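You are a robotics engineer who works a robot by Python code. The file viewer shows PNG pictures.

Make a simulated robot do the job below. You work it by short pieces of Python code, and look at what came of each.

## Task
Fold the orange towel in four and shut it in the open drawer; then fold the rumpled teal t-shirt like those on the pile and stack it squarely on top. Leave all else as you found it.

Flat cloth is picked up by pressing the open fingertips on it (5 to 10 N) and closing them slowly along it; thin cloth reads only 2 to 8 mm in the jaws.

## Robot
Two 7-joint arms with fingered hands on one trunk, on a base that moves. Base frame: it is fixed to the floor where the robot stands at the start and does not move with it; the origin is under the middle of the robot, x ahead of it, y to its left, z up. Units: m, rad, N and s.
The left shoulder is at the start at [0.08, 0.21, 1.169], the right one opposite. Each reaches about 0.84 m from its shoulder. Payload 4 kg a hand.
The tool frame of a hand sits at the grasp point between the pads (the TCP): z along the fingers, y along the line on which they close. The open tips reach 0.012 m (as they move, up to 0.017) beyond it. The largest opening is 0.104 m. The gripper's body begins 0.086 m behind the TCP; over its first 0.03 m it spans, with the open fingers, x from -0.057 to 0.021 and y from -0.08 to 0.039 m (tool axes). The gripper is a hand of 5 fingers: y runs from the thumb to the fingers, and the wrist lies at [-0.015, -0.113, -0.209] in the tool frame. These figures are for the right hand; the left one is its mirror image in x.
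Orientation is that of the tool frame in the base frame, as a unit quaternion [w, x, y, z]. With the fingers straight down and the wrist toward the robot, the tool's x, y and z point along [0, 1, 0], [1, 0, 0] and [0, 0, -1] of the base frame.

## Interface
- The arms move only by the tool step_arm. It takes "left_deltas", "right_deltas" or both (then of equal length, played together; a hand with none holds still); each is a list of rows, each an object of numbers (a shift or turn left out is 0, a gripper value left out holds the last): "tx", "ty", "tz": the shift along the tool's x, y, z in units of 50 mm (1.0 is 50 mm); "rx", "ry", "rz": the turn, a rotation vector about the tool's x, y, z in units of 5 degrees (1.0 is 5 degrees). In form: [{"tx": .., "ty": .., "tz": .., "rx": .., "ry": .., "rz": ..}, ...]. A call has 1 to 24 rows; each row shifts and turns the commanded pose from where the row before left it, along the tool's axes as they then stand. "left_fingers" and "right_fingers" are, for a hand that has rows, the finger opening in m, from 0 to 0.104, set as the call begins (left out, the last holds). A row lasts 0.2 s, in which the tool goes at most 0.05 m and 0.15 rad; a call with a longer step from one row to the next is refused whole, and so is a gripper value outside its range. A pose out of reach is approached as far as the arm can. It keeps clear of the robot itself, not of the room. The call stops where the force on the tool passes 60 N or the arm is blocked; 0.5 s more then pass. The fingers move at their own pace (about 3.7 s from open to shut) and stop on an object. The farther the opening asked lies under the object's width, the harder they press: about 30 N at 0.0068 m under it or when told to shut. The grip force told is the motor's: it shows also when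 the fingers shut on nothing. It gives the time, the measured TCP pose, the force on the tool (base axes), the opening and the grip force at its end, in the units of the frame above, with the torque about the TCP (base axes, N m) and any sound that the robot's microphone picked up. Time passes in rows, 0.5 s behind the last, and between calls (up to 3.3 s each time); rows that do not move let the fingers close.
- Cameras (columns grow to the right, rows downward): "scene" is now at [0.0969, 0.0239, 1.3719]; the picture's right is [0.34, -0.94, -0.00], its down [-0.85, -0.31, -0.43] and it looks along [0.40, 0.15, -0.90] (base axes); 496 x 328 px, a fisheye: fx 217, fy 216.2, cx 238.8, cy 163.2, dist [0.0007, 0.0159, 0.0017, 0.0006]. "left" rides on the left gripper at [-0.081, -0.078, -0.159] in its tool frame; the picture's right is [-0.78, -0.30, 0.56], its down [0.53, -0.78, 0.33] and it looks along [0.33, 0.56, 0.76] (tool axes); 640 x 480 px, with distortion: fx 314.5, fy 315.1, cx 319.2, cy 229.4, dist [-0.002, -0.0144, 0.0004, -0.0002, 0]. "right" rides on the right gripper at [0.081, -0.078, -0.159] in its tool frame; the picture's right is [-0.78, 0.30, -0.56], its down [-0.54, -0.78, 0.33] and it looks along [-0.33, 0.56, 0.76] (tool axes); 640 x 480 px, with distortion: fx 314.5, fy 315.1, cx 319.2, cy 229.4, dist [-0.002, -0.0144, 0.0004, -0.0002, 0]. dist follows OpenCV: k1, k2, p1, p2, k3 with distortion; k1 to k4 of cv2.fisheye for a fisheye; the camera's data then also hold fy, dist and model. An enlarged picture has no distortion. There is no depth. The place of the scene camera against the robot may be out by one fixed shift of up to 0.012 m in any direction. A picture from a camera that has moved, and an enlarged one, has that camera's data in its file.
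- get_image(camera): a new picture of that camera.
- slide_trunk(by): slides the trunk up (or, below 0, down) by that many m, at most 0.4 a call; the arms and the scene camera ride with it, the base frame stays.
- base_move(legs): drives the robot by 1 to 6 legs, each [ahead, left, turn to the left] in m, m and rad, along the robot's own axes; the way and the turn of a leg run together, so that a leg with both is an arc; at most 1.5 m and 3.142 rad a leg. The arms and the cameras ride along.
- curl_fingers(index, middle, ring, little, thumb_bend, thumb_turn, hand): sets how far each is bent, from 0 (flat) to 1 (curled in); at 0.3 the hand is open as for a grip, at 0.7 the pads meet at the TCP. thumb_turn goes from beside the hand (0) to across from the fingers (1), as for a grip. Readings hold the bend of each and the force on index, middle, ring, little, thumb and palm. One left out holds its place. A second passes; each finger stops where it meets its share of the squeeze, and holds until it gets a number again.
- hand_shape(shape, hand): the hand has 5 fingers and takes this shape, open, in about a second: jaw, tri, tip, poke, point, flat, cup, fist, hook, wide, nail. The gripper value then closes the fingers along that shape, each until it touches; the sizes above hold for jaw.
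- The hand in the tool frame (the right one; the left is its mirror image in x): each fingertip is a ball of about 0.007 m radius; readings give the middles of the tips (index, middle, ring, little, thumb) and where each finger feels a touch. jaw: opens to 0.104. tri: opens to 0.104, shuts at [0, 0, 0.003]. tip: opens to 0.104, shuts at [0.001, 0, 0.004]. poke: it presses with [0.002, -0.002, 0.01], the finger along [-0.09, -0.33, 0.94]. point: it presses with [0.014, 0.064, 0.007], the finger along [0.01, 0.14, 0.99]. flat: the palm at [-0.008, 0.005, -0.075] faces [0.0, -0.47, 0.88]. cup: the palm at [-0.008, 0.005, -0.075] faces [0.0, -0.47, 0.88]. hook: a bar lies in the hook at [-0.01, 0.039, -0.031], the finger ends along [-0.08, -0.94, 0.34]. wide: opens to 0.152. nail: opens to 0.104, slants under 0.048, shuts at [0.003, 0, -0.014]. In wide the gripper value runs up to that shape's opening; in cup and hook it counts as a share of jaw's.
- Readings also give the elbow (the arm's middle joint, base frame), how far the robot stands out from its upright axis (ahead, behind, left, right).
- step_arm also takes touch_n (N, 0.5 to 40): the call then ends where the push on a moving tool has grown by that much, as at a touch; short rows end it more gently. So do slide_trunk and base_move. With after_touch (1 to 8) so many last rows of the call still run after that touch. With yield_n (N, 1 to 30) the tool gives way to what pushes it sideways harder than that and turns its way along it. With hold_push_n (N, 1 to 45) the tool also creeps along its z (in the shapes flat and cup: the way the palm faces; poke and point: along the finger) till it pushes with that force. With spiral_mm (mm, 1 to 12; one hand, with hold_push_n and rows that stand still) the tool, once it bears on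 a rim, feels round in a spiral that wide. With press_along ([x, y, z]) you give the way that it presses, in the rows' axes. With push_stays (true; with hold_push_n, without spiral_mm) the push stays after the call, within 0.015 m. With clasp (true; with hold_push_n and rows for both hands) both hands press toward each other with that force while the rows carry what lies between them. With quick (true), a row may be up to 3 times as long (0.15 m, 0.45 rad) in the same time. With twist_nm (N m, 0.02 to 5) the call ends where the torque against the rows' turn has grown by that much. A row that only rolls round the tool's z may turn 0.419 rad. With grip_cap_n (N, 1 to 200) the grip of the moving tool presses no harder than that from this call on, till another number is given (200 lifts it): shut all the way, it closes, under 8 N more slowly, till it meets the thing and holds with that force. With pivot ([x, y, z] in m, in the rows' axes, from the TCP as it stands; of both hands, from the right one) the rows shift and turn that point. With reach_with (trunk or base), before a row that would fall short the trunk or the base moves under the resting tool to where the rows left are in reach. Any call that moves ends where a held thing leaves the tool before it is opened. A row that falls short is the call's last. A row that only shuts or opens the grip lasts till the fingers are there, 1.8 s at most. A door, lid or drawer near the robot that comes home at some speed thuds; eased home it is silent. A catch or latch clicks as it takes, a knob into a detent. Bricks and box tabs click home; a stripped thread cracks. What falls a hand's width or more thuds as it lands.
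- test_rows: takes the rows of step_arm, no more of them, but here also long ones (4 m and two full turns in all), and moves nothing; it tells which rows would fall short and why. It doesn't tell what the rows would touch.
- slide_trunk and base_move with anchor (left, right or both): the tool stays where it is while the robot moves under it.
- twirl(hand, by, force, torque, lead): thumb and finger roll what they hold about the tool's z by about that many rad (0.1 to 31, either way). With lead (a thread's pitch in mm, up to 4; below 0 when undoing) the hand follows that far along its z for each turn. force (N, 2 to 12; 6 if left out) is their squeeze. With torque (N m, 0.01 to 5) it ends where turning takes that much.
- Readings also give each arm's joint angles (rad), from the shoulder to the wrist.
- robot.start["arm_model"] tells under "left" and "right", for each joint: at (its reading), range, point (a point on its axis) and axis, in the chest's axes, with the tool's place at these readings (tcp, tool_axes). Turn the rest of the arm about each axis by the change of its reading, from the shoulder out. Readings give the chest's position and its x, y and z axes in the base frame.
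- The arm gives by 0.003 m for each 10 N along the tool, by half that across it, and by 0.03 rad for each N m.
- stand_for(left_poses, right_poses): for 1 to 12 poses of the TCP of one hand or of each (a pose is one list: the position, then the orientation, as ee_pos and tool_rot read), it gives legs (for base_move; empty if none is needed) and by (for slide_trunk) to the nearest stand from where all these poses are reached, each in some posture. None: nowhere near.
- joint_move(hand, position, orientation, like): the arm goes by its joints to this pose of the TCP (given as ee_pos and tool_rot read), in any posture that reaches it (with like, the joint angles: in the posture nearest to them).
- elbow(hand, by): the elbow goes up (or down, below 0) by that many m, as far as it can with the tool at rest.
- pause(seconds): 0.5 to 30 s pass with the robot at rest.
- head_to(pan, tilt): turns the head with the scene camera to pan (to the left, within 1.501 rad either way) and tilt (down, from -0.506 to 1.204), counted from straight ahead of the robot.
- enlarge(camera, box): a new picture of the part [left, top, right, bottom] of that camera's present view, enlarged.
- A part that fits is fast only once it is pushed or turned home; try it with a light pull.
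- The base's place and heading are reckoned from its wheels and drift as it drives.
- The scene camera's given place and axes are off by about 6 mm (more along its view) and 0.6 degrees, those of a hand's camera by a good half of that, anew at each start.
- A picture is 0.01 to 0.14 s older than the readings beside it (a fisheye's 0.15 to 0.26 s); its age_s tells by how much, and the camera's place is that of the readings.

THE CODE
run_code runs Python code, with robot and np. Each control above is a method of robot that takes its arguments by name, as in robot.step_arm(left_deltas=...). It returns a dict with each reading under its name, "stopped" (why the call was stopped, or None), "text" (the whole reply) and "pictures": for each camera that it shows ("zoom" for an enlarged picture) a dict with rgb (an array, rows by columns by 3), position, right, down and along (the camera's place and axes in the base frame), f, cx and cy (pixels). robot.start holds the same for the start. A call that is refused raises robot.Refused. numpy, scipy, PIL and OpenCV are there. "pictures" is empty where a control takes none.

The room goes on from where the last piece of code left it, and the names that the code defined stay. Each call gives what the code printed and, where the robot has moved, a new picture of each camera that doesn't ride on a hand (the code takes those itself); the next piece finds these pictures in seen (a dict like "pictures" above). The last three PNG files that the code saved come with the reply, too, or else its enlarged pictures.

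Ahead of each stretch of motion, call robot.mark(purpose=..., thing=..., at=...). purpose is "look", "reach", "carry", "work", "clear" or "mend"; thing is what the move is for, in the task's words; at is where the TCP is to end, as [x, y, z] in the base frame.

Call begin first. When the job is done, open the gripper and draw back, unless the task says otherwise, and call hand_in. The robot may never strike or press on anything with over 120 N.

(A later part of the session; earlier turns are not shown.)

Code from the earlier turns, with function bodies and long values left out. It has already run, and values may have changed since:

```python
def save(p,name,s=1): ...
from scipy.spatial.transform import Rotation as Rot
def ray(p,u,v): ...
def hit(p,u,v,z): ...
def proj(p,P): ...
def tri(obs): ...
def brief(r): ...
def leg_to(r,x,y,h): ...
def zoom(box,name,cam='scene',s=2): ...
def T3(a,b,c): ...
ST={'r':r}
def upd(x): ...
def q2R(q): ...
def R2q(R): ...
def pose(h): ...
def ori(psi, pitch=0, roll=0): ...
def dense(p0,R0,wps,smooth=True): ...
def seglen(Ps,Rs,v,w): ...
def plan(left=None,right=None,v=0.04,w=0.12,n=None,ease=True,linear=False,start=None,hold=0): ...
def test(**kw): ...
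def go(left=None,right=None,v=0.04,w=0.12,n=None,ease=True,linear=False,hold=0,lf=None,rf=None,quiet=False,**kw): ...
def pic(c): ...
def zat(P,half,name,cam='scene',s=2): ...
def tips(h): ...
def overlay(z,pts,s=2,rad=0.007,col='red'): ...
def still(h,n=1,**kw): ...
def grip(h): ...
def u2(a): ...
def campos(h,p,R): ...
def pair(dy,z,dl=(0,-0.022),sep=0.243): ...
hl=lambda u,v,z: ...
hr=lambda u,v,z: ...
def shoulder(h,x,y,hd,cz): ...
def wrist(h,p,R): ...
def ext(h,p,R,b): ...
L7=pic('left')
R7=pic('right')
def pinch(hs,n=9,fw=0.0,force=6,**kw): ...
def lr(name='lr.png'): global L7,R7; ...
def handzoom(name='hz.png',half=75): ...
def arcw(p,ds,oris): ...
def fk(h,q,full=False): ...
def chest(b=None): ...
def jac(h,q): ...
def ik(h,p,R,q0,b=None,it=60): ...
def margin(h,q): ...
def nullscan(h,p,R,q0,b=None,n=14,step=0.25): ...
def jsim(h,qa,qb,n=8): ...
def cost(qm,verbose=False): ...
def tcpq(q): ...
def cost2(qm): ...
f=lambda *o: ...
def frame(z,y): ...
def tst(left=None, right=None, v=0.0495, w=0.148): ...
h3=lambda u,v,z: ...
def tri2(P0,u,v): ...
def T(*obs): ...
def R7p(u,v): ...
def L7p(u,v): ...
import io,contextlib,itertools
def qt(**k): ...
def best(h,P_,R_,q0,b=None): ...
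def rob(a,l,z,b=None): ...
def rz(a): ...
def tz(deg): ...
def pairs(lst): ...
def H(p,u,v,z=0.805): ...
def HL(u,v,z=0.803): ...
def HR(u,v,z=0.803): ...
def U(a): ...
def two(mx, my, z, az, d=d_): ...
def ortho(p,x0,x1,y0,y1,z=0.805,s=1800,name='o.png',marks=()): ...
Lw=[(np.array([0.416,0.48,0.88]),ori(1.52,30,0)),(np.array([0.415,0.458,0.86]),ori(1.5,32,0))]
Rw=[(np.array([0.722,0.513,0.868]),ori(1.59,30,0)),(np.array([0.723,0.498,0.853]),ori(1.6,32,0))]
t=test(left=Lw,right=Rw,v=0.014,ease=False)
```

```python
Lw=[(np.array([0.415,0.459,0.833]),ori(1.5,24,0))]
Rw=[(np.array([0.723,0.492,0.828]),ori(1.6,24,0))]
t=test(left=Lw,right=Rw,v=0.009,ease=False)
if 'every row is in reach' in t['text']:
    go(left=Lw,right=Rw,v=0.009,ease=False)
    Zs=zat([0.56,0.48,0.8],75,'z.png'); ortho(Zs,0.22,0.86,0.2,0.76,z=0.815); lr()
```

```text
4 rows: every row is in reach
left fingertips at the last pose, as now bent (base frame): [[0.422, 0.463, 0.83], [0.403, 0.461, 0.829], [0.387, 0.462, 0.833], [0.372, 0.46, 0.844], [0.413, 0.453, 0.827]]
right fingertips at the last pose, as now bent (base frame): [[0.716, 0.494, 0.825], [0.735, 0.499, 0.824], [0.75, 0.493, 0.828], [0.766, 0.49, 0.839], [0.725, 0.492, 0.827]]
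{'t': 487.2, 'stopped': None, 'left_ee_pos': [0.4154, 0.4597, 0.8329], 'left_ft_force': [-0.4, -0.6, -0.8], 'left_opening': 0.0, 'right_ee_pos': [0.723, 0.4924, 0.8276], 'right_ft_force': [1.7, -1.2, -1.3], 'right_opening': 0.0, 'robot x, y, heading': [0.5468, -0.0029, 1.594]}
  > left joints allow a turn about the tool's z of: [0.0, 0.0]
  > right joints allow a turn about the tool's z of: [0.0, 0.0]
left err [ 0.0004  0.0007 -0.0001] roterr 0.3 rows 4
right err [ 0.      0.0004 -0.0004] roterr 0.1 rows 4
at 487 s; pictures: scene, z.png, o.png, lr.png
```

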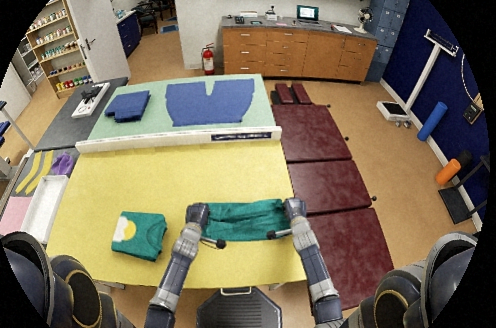

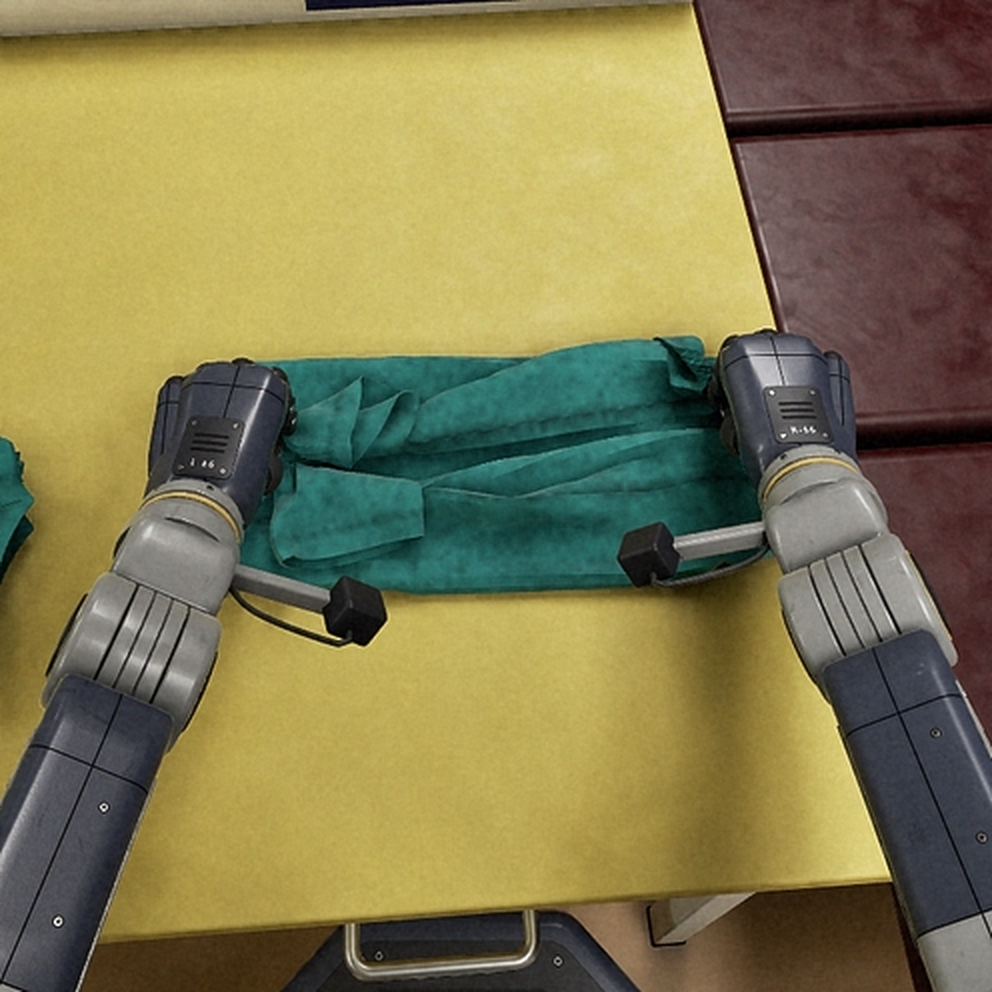

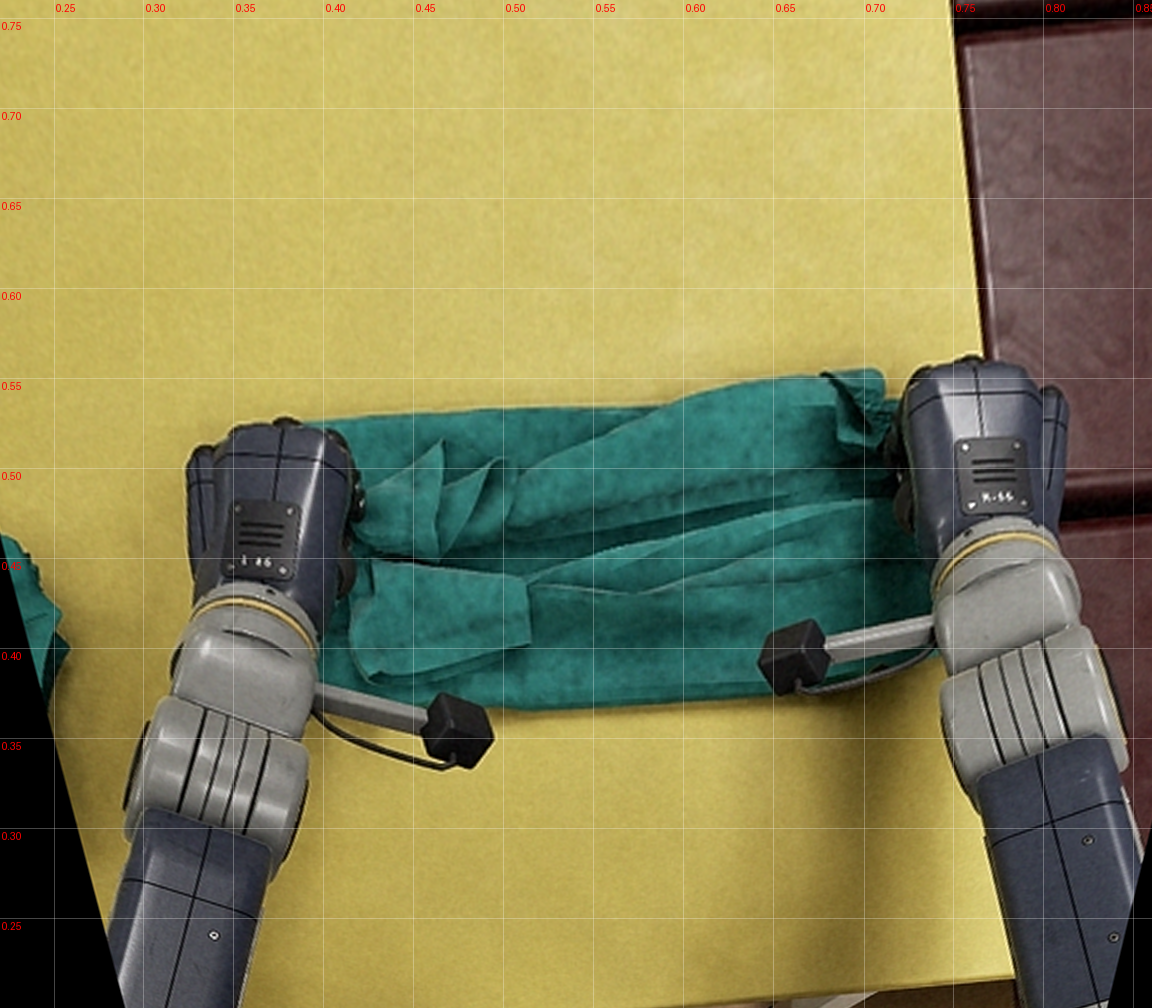

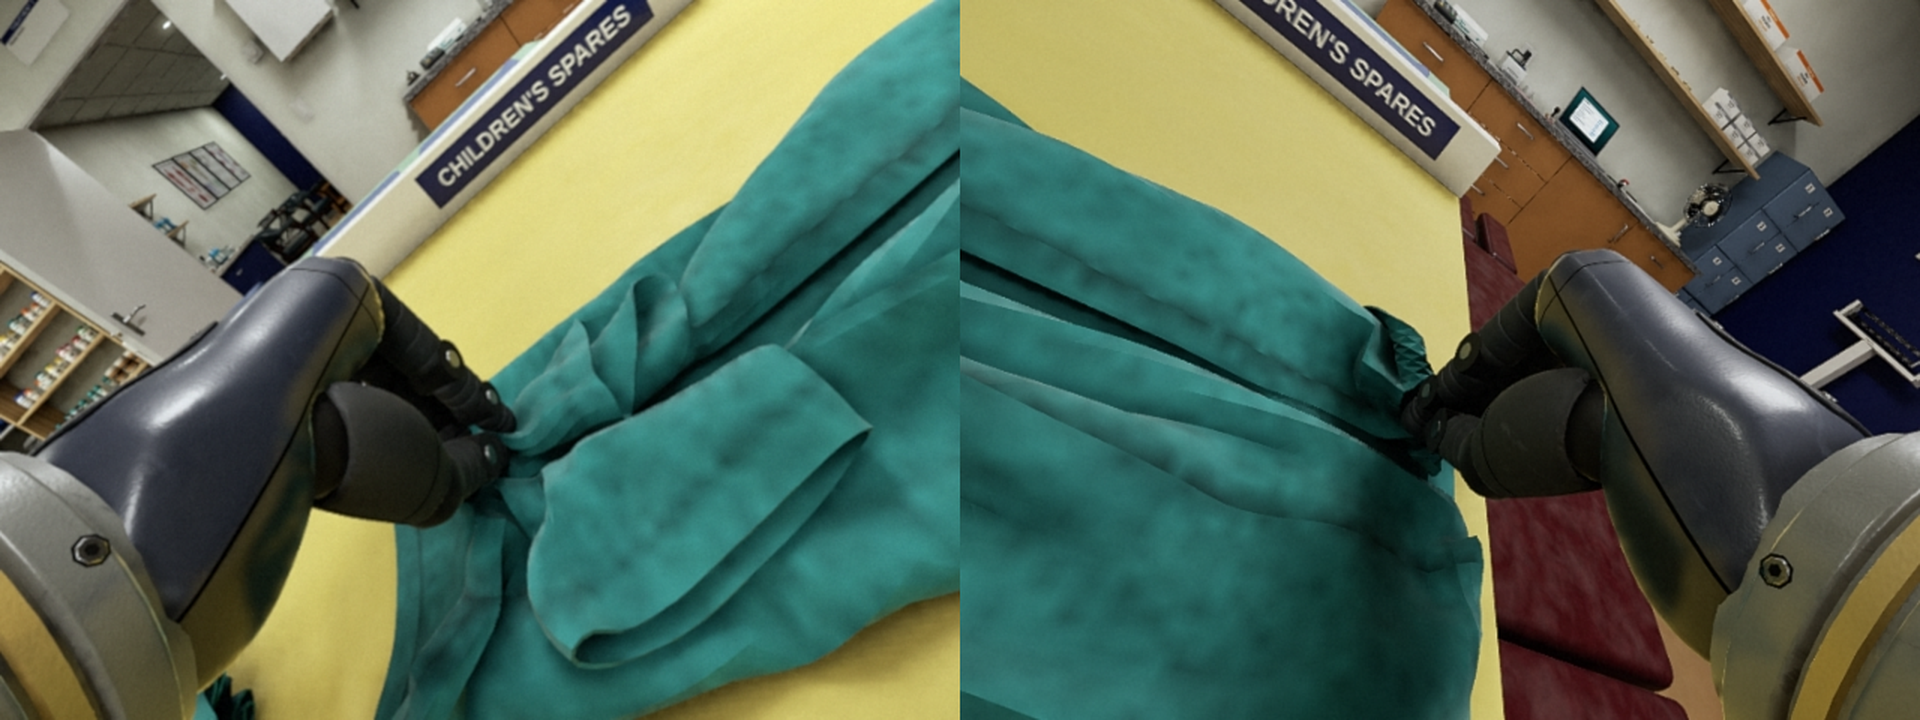

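```python
pl,Rl=pose('left');pr,Rr=pose('right')
Lw=[(pl+[0,0.0,0.035],ori(1.5,22,0)),(np.array([0.39,0.47,0.97]),ori(1.35,10,0))]
Rw=[(pr+[0,0.0,0.035],ori(1.6,22,0)),(np.array([0.76,0.45,0.97]),ori(1.6,10,0))]
t=test(left=Lw,right=Rw,v=0.03)
if 'every row is in reach' in t['text']:
    robot.mark(purpose='clear',thing='teal t-shirt (far flap)',at=[0.39,0.47,0.97])
    still(['left','right'],2,left_fingers=0.016,right_fingers=0.016)
    go(left=Lw,right=Rw,v=0.03,lf=0.03,rf=0.03)
    lr(); Zs=zat([0.55,0.46,0.8],75,'z.png'); ortho(Zs,0.22,0.86,0.25,0.66,z=0.812)
    print(ST['r']['left_joint angles'],ST['r']['right_joint angles'])
```

```text
7 rows: every row is in reach
left fingertips at the last pose, as now bent (base frame): [[0.397, 0.471, 0.966], [0.378, 0.474, 0.966], [0.362, 0.476, 0.97], [0.348, 0.48, 0.982], [0.387, 0.463, 0.966]]
right fingertips at the last pose, as now bent (base frame): [[0.753, 0.45, 0.967], [0.772, 0.454, 0.965], [0.787, 0.451, 0.97], [0.803, 0.45, 0.982], [0.762, 0.449, 0.969]]
{'t': 488.7, 'stopped': None, 'left_ee_pos': [0.4155, 0.4595, 0.8326], 'left_ft_force': [-0.4, -0.7, -0.9], 'left_opening': 0.0159, 'right_ee_pos': [0.7231, 0.4924, 0.828], 'right_ft_force': [1.8, -1.0, -0.9], 'right_opening': 0.0161, 'robot x, y, heading': [0.5468, -0.0029, 1.594]}
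  > left joints allow a turn about the tool's z of: [0.0, 0.0]
  > right joints allow a turn about the tool's z of: [0.0, 0.0]
{'t': 490.9, 'stopped': None, 'left_ee_pos': [0.3898, 0.4704, 0.9703], 'left_ft_force': [-0.3, -0.8, -1.3], 'left_opening': 0.029, 'right_ee_pos': [0.7598, 0.4494, 0.9705], 'right_ft_force': [0.0, -0.5, -0.6], 'right_opening': 0.0281, 'robot x, y, heading': [0.5468, -0.0029, 1.594]}
  > left joints allow a turn about the tool's z of: [3.665, -3.665]
  > right joints allow a turn about the tool's z of: [3.84, -1.745]
left err [-0.0002  0.0004  0.0003] roterr 0.3 rows 7
right err [-0.0002 -0.0006  0.0005] roterr 0.3 rows 7
[-0.056, -0.059, 0.012, 1.824, 0.187, -0.963, -0.248] [-0.389, -0.222, 0.431, 1.932, 0.112, -0.904, -0.03]
at 491 s; pictures: scene, lr.png, z.png, o.png
```

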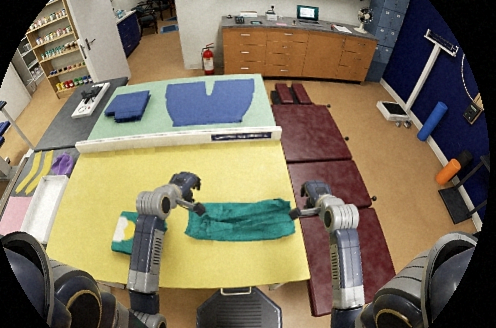

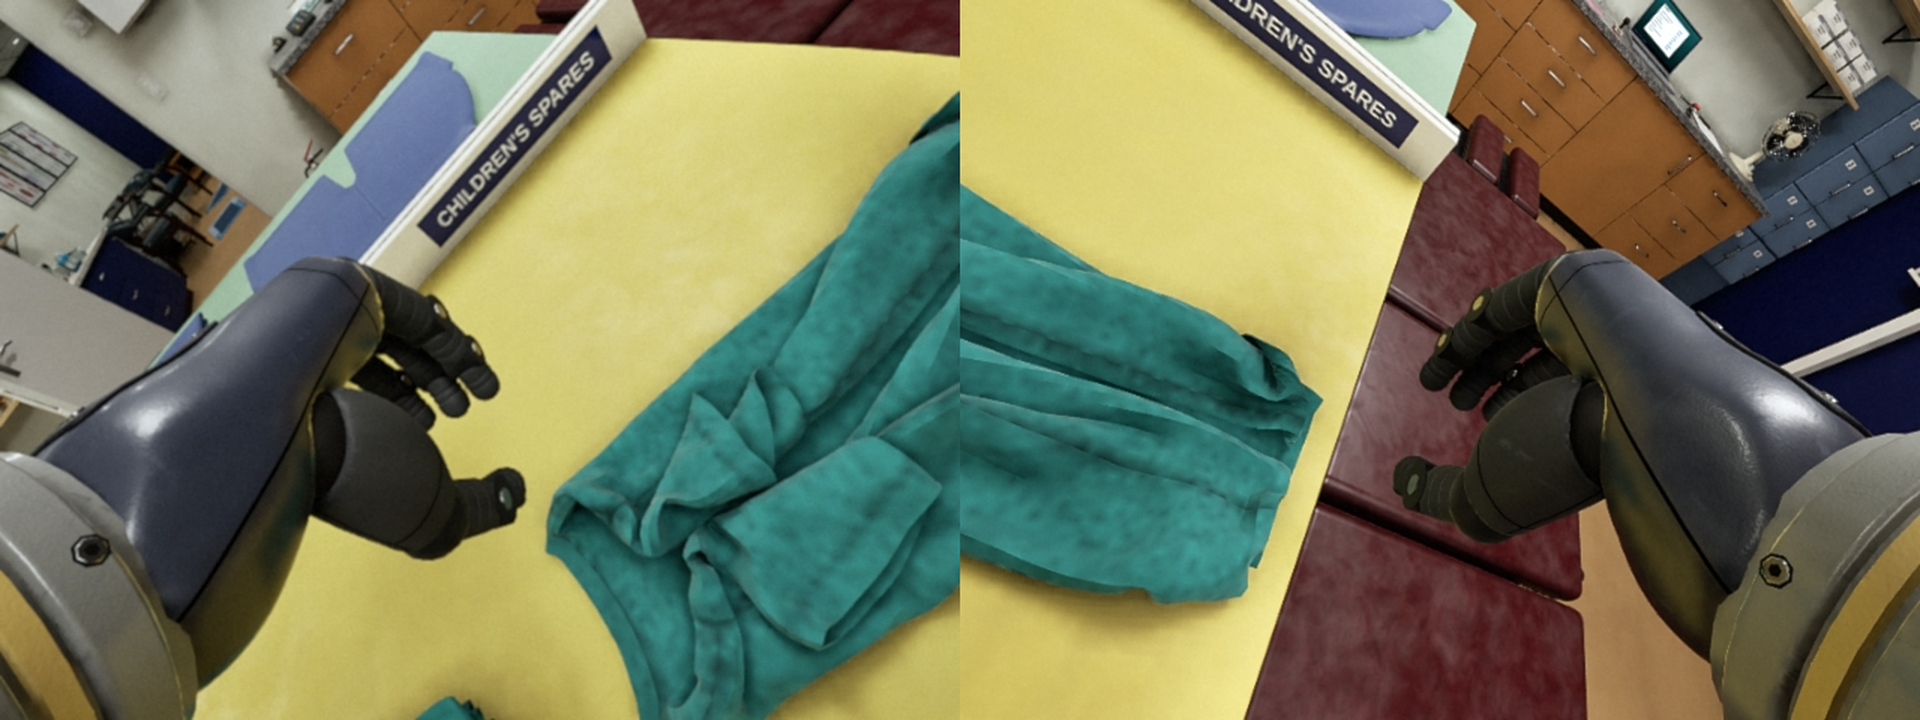

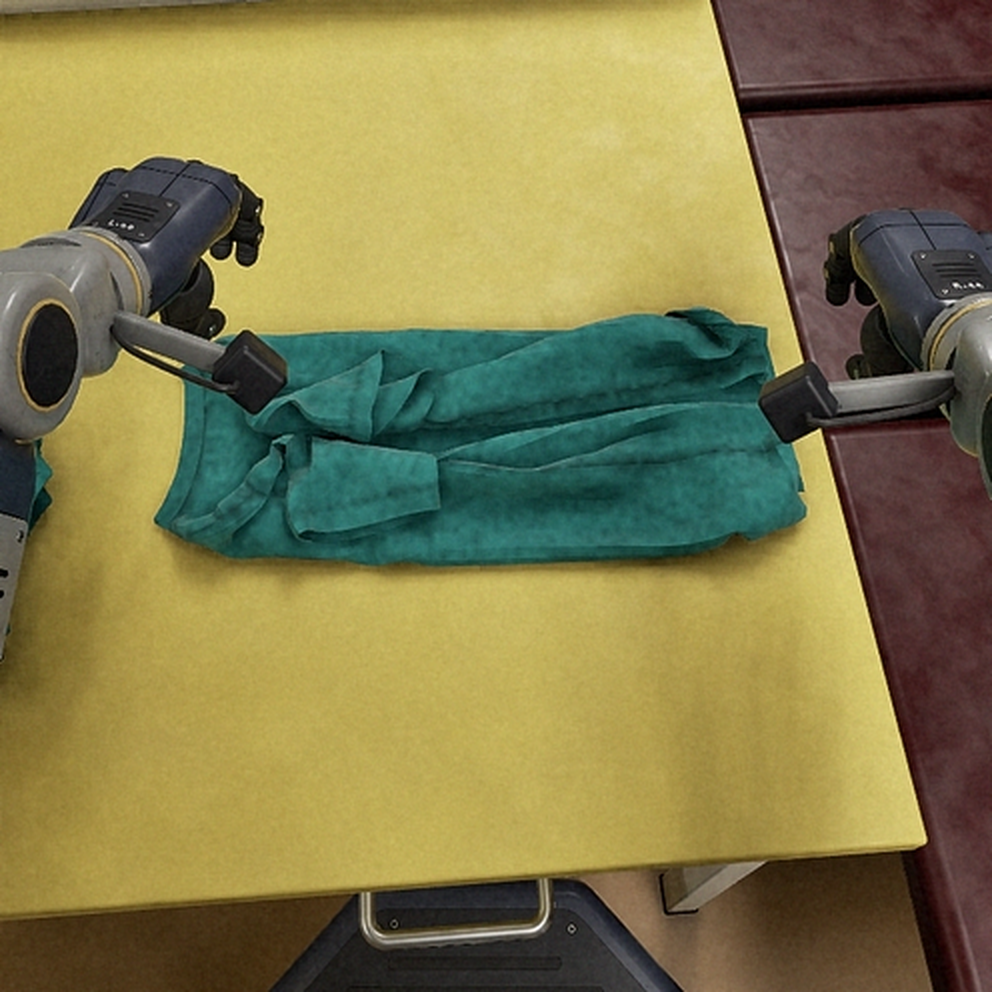

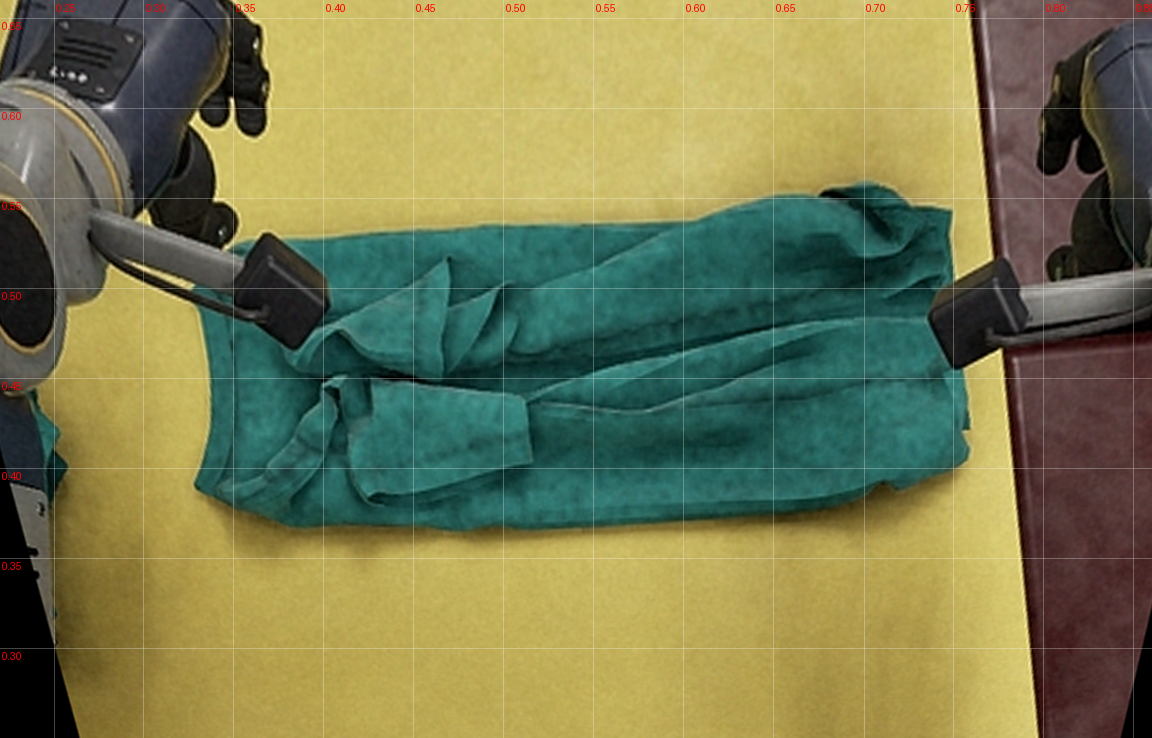

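```python
E1=zat([0.72,0.475,0.815],125,'a1.png','right')
E2=zat([0.72,0.475,0.815],32,'a2.png')
E3=zat([0.385,0.455,0.815],125,'a3.png','left')
```

```text
at 491 s; pictures: a1.png, a2.png, a3.png
```

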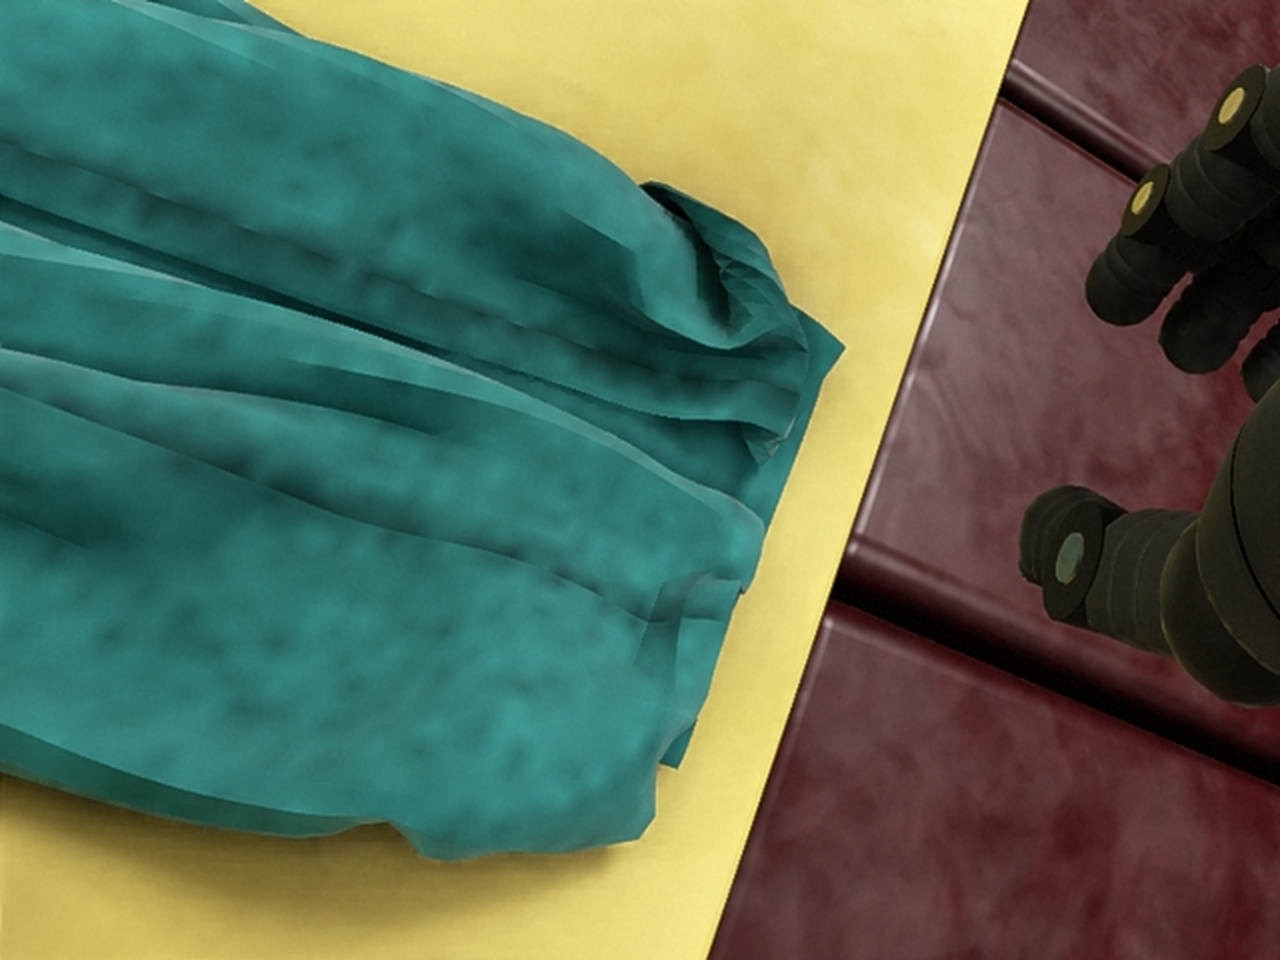

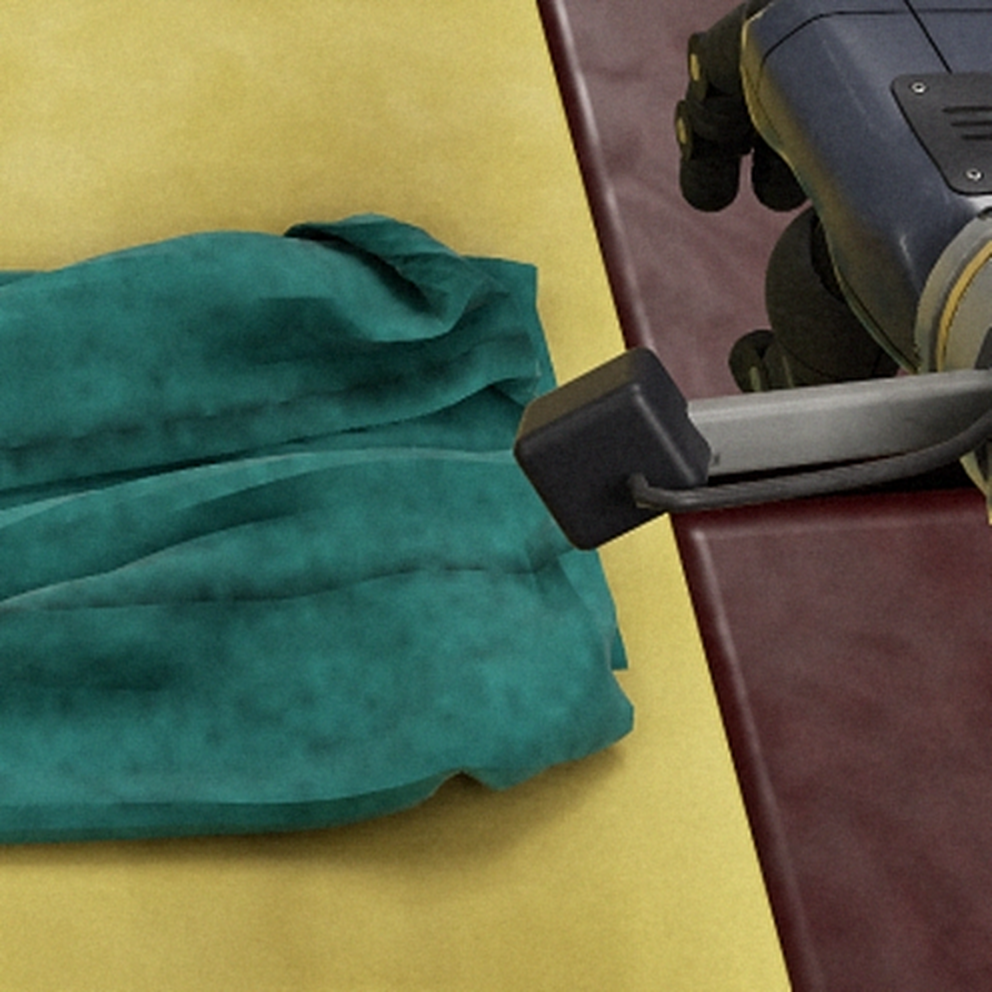

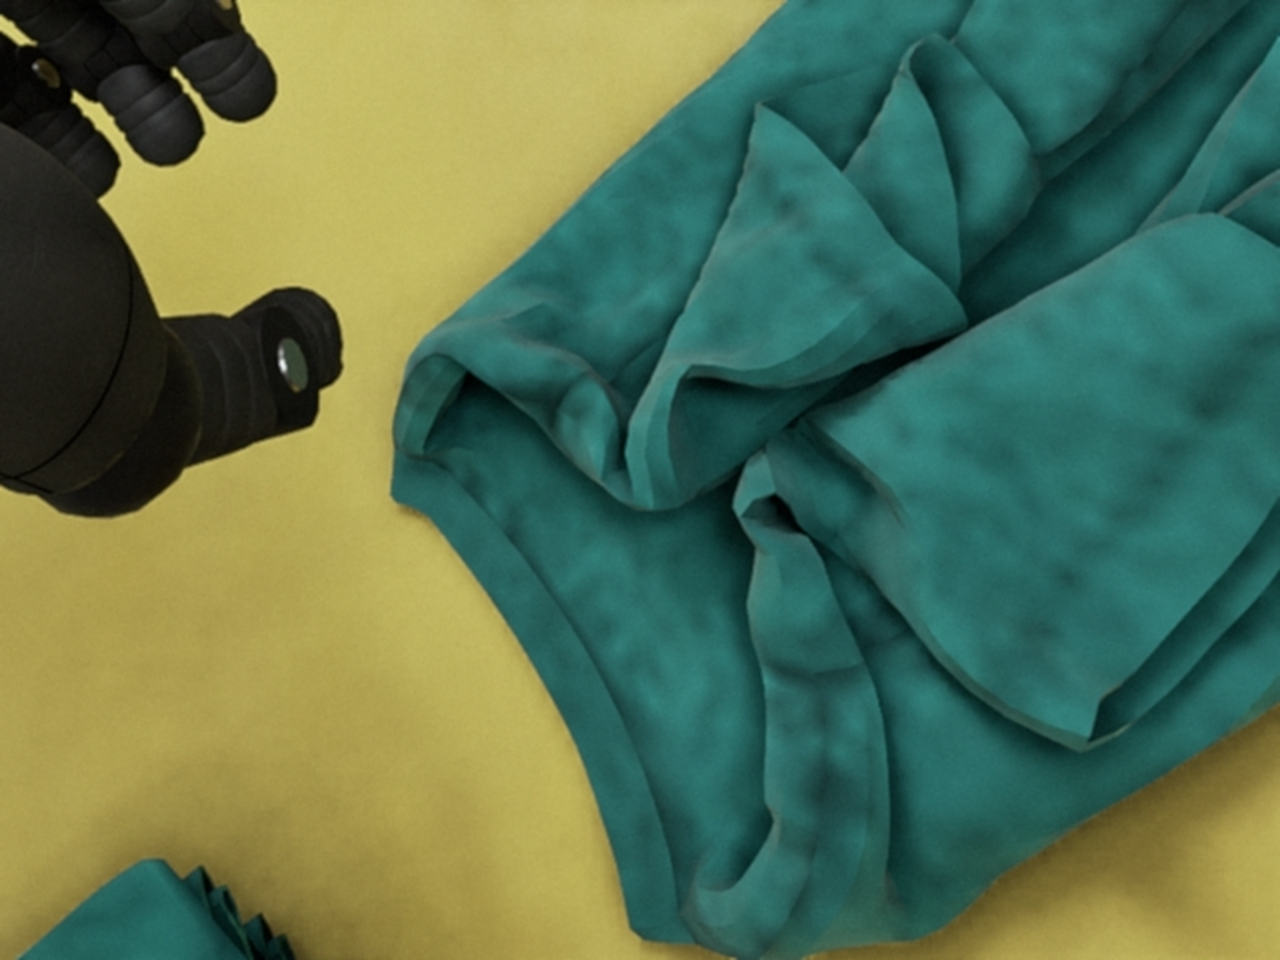

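```python
print('hem far',T((E1,845,347),(E2,537,266)))
print('hem near low',T((E1,678,768),(E2,627,669)))
print('hem near top',T((E1,650,828),(E2,630,733)))
print('notch',T((E1,392,822),(E2,463,772)))
print('far lobe',T((E1,643,184),(E2,287,232)), T((E1,805,350),(E2,510,293)))
print('far flap end',T((E1,790,420),(E2,540,377)))
print('collar',H(E3,392,497,0.806),H(E3,635,935,0.806),'far corner',H(E3,410,365,0.818),'near corner',H(E3,930,935,0.808), H(E3,750,958,0.81))
print('sleeve tips',T((E3,760,102),(Zs,381,350)),T((E3,1085,748),(Zs,310,540)),T((E3,965,325),(Zs,372,441)))
```

```text
hem far (array([0.7574, 0.5606, 0.7778]), [0.0007, 0.0007])
hem near low (array([0.752 , 0.412 , 0.8358]), [0.0001, 0.0001])
hem near top (array([0.7598, 0.4068, 0.8033]), [0.0006, 0.0006])
notch (array([0.7079, 0.3857, 0.8295]), [0.0005, 0.0005])
far lobe (array([0.6763, 0.5539, 0.8062]), [0.0011, 0.0011]) (array([0.7433, 0.5417, 0.7946]), [0.0013, 0.0013])
far flap end (array([0.7386, 0.4931, 0.8395]), [0.0001, 0.0001])
collar [0.326 0.492 0.806] [0.329 0.386 0.806] far corner [0.354 0.512 0.818] near corner [0.382 0.362 0.808] [0.349 0.373 0.81 ]
sleeve tips (array([0.4708, 0.5036, 0.83  ]), [0.0037, 0.0037]) (array([0.4321, 0.3707, 0.8358]), [0.0041, 0.0041]) (array([0.4678, 0.4343, 0.8368]), [0.004, 0.004])
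at 491 s; pictures: none, as the robot has not moved
```

```python
print('hem far',H(E1,845,347,0.803),'near low',H(E1,678,768,0.803),'near top',H(E1,650,828,0.812),'lobe',H(E1,805,350,0.815),H(E1,760,465,0.815),H(E1,763,530,0.815))
def Ry(deg): return Rot.from_euler('y',-deg,degrees=True).as_matrix()   # +deg: fingertips tilt toward +x
print((Ry(20)@ori(0))[:,2])
RL0=ori(np.radians(-22),0,-5); RR0=ori(np.radians(45),0,5)
def toV(P,R,b):
    cp,cR=chest(); bp,bR=chest(b); M=cR@bR.T
    return cp+M@(np.array(P,float)-bp), M@R
def chain(steps):
    # steps: list of (b,PL,RL,PR,RR)
    L=[toV(s[1],s[2],s[0]) for s in steps]; R=[toV(s[3],s[4],s[0]) for s in steps]
    for s in steps: print(np.round(s[0],2),np.round(s[1],2),'ext',ext('left',s[1],s[2],s[0]),ext('right',s[3],s[4],s[0]),'camgap',round(float(np.linalg.norm(campos('left',np.array(s[1]),s[2])-campos('right',np.array(s[3]),s[4]))),3))
    return tst(left=L,right=R)
def both(b,x,yl,yr,z,th,dx=0.0): return (b,[x-dx/2,yl,z],Ry(th)@RL0,[x+dx/2,yr,z],Ry(th)@RR0)
b1=(0.41,-0.003,0.7,1.30); b2=(0.19,-0.012,0.7,1.30); b3=(0.02,-0.022,0.7,1.40)
steps=[both(b1,0.737,0.522,0.418,0.86,0,0.008),both(b1,0.737,0.522,0.418,0.813,0,0.008),both(b1,0.72,0.52,0.416,0.875,6,0.008),both(b1,0.66,0.515,0.411,0.935,12,0.008),
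       both(b2,0.39,0.50,0.396,0.89,18),both(b2,0.36,0.498,0.394,0.845,22),both(b2,0.362,0.512,0.384,0.813,0),both(b2,0.40,0.512,0.384,0.92,-5),both(b2,0.44,0.51,0.384,1.0,-10)]
chain(steps)
```

```text
hem far [0.751 0.544 0.803] near low [0.76  0.42  0.803] near top [0.758 0.405 0.812] lobe [0.738 0.528 0.815] [0.742 0.491 0.815] [0.751 0.476 0.815]
[ 0.34202014  0.         -0.93969262]
[ 0.41 -0.    0.7   1.3 ] [0.73 0.52 0.86] ext 0.543 0.492 camgap 0.079
[ 0.41 -0.    0.7   1.3 ] [0.73 0.52 0.81] ext 0.565 0.516 camgap 0.079
[ 0.41 -0.    0.7   1.3 ] [0.72 0.52 0.88] ext 0.52 0.482 camgap 0.079
[ 0.41 -0.    0.7   1.3 ] [0.66 0.52 0.94] ext 0.459 0.456 camgap 0.079
[ 0.19 -0.01  0.7   1.3 ] [0.39 0.5  0.89] ext 0.46 0.487 camgap 0.079
[ 0.19 -0.01  0.7   1.3 ] [0.36 0.5  0.84] ext 0.482 0.524 camgap 0.079
[ 0.19 -0.01  0.7   1.3 ] [0.36 0.51 0.81] ext 0.5 0.496 camgap 0.103
[ 0.19 -0.01  0.7   1.3 ] [0.4  0.51 0.92] ext 0.468 0.436 camgap 0.103
[ 0.19 -0.01  0.7   1.3 ] [0.44 0.51 1.  ] ext 0.474 0.412 camgap 0.101
every row is in reach
at 491 s; pictures: scene
```

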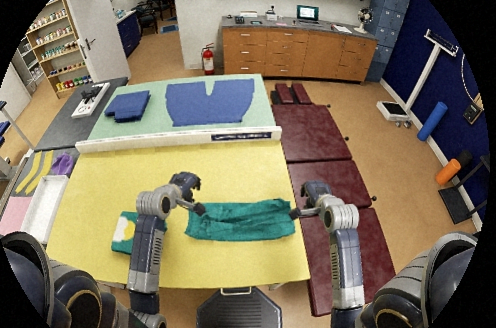

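```python
b2h=(0.19,-0.012,0.7,1.40)
for b3 in [(0.02,-0.022,0.7,1.40),(-0.04,-0.025,0.7,1.40),(0.0,-0.025,0.55,1.40)]:
    s2=[both(b3,0.06,0.435,0.305,1.09,-10),both(b3,0.14,0.43,0.30,1.02,-25),both(b3,0.21,0.425,0.296,0.95,-35),both(b3,0.243,0.423,0.294,0.885,-40)]
    f_=io.StringIO()
    with contextlib.redirect_stdout(f_): chain(steps+s2)
    print('\n'.join(f_.getvalue().split('\n')[len(steps):]))
```

```text
[ 0.02 -0.02  0.7   1.4 ] [0.06 0.44 1.09] ext 0.335 0.388 camgap 0.105
[ 0.02 -0.02  0.7   1.4 ] [0.14 0.43 1.02] ext 0.4 0.37 camgap 0.105
[ 0.02 -0.02  0.7   1.4 ] [0.21 0.42 0.95] ext 0.49 0.413 camgap 0.104
[ 0.02 -0.02  0.7   1.4 ] [0.24 0.42 0.88] ext 0.557 0.468 camgap 0.104
every row is in reach

[-0.04 -0.02  0.7   1.4 ] [0.06 0.44 1.09] ext 0.353 0.368 camgap 0.105
[-0.04 -0.02  0.7   1.4 ] [0.14 0.43 1.02] ext 0.435 0.371 camgap 0.105
[-0.04 -0.02  0.7   1.4 ] [0.21 0.42 0.95] ext 0.531 0.428 camgap 0.104
[-0.04 -0.02  0.7   1.4 ] [0.24 0.42 0.88] ext 0.599 0.488 camgap 0.104
every row is in reach

[ 0.   -0.02  0.55  1.4 ] [0.06 0.44 1.09] ext 0.328 0.401 camgap 0.105
[ 0.   -0.02  0.55  1.4 ] [0.14 0.43 1.02] ext 0.389 0.396 camgap 0.105
[ 0.   -0.02  0.55  1.4 ] [0.21 0.42 0.95] ext 0.479 0.445 camgap 0.104
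[ 0.   -0.02  0.55  1.4 ] [0.24 0.42 0.88] ext 0.546 0.5 camgap 0.104
every row is in reach
at 491 s; pictures: scene
```

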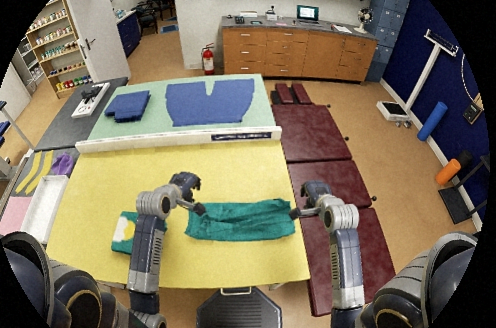

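```python
robot.mark(purpose='reach',thing='teal t-shirt (hem corners)',at=[0.735,0.524,0.813])
x=upd(robot.base_move(legs=[leg_to(ST['r'],0.41,-0.003,0.7)])); brief(x)
x=upd(robot.head_to(pan=0.45,tilt=1.0))
print(x['chest position'])
dz=x['chest position'][2]-1.30
PL=np.array([0.733,0.524,0.865+dz]); PR=np.array([0.742,0.418,0.865+dz])
t=test(left=[(PL,RL0)],right=[(PR,RR0)],v=0.04)
if 'every row is in reach' in t['text'] and not x['stopped']:
    go(left=[(PL,RL0)],right=[(PR,RR0)],v=0.04,lf=0.03,rf=0.03)
    print(ST['r']['left_joint angles'],ST['r']['right_joint angles'],ST['r']['left_elbow'],ST['r']['right_elbow'])
    lr()
```

```text
{'t': 493.7, 'stopped': None, 'left_ee_pos': [0.6804, 0.4149, 0.9698], 'left_ft_force': [-2.2, 0.8, 0.2], 'left_opening': 0.029, 'right_ee_pos': [0.8937, 0.1119, 0.9697], 'right_ft_force': [-0.3, 0.1, -1.1], 'right_opening': 0.0281, 'robot x, y, heading': [0.4097, -0.0011, 0.692]}
[0.4117, -0.0001, 1.3783]
11 rows: every row is in reach
left fingertips at the last pose, as now bent (base frame): [[0.751, 0.51, 0.94], [0.757, 0.526, 0.938], [0.764, 0.541, 0.941], [0.772, 0.555, 0.952], [0.711, 0.533, 0.94]]
right fingertips at the last pose, as now bent (base frame): [[0.753, 0.438, 0.94], [0.765, 0.426, 0.938], [0.777, 0.415, 0.941], [0.791, 0.405, 0.952], [0.726, 0.403, 0.94]]
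{'t': 498.3, 'stopped': None, 'left_ee_pos': [0.7323, 0.5249, 0.9427], 'left_ft_force': [-0.6, -0.5, 0.0], 'left_opening': 0.029, 'right_ee_pos': [0.7418, 0.4188, 0.9433], 'right_ft_force': [-0.1, -1.6, -0.4], 'right_opening': 0.0281, 'robot x, y, heading': [0.4096, -0.0011, 0.692]}
  > left joints allow a turn about the tool's z of: [0.524, -1.92]
  > right joints allow a turn about the tool's z of: [1.222, -1.92]
left err [-0.0007  0.0009 -0.0006] roterr 0.3 rows 11
right err [-0.0002  0.0008  0.    ] roterr 0.4 rows 11
[0.192, 0.74, 0.044, 0.794, 0.616, -1.445, -1.325] [-0.719, 0.524, 0.035, 1.122, -0.351, -1.075, 0.702] [0.456, 0.356, 1.143] [0.626, 0.02, 1.109]
at 498 s; pictures: scene, lr.png
```

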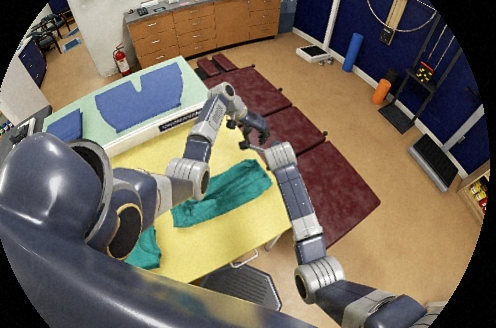

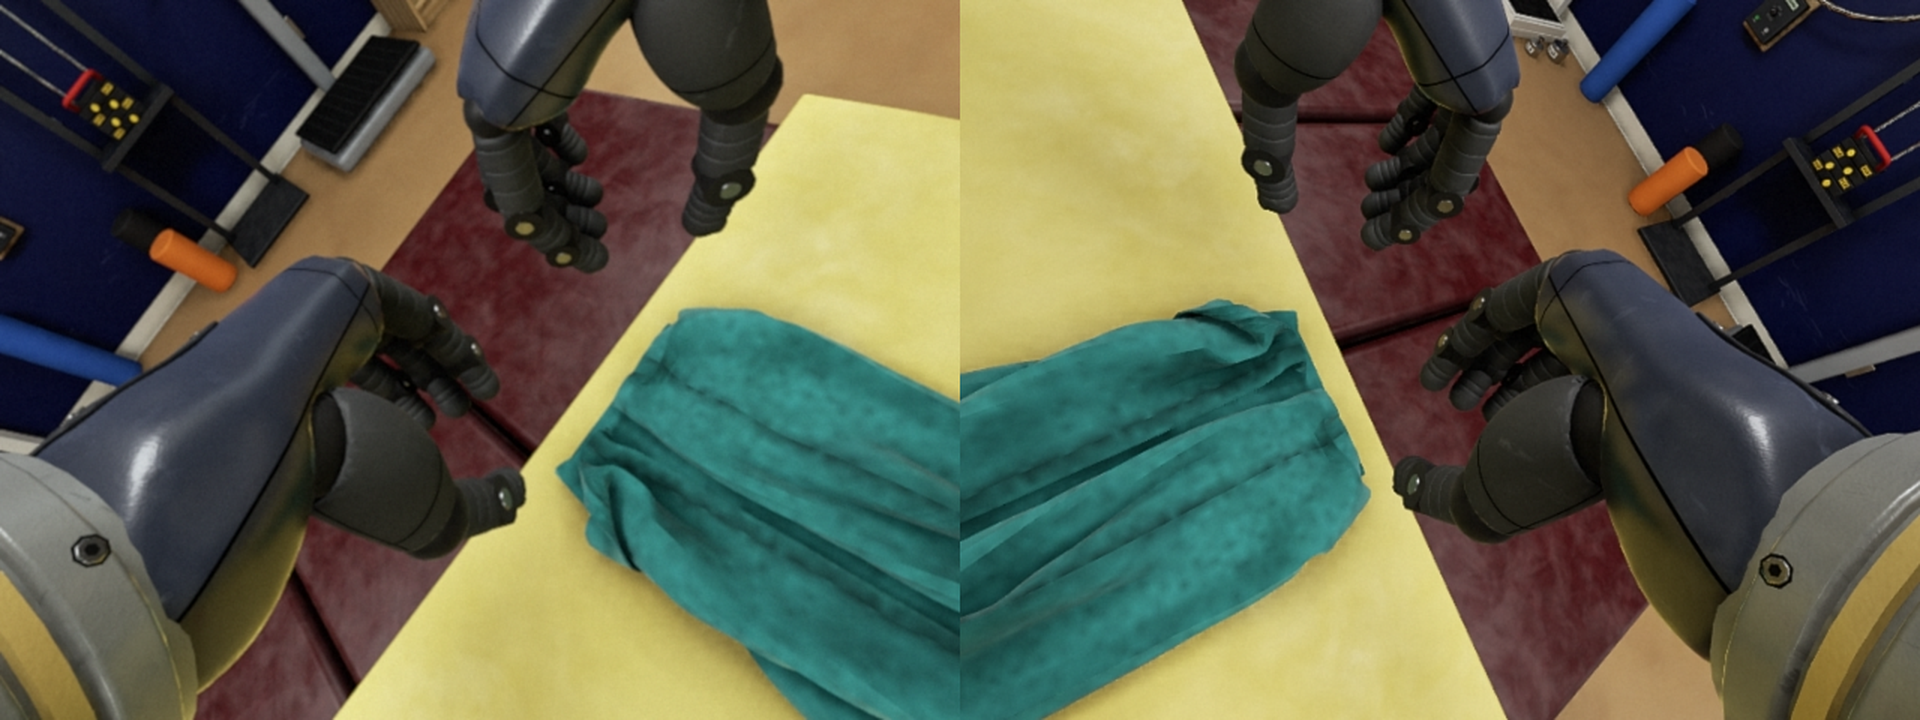

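```python
L1,R1=L7,R7
x=upd(robot.slide_trunk(by=-0.078)); brief(x); print(x['chest position'])
lr()
def D(u): return u/1.5*2
print('far corner',T((L1,D(557),D(470)),(R1,D(1297-960),D(312))), hit(L1,557/1.5,470/1.5,0.803).round(3), hit(R1,(1297-960)/1.5,312/1.5,0.803).round(3))
print('near corner',T((L1,D(681),D(312)),(R1,D(1369-960),D(490))), hit(L1,681/1.5,312/1.5,0.812).round(3), hit(R1,(1369-960)/1.5,490/1.5,0.812).round(3))
```

```text
{'t': 499.8, 'stopped': None, 'left_ee_pos': [0.7325, 0.5253, 0.8656], 'left_ft_force': [-1.0, -2.2, -1.0], 'left_opening': 0.029, 'right_ee_pos': [0.7421, 0.4185, 0.8659], 'right_ft_force': [-1.2, -0.4, -0.1], 'right_opening': 0.0281, 'robot x, y, heading': [0.4096, -0.0011, 0.692]}
[0.4121, 0.0021, 1.3002]
far corner (array([0.7526, 0.533 , 0.8128]), [0.0026, 0.0026]) [0.754 0.534 0.803] [0.759 0.537 0.803]
near corner (array([0.7575, 0.4046, 0.8174]), [0.0019, 0.0019]) [0.758 0.403 0.812] [0.762 0.404 0.812]
at 500 s; pictures: scene, lr.png
```

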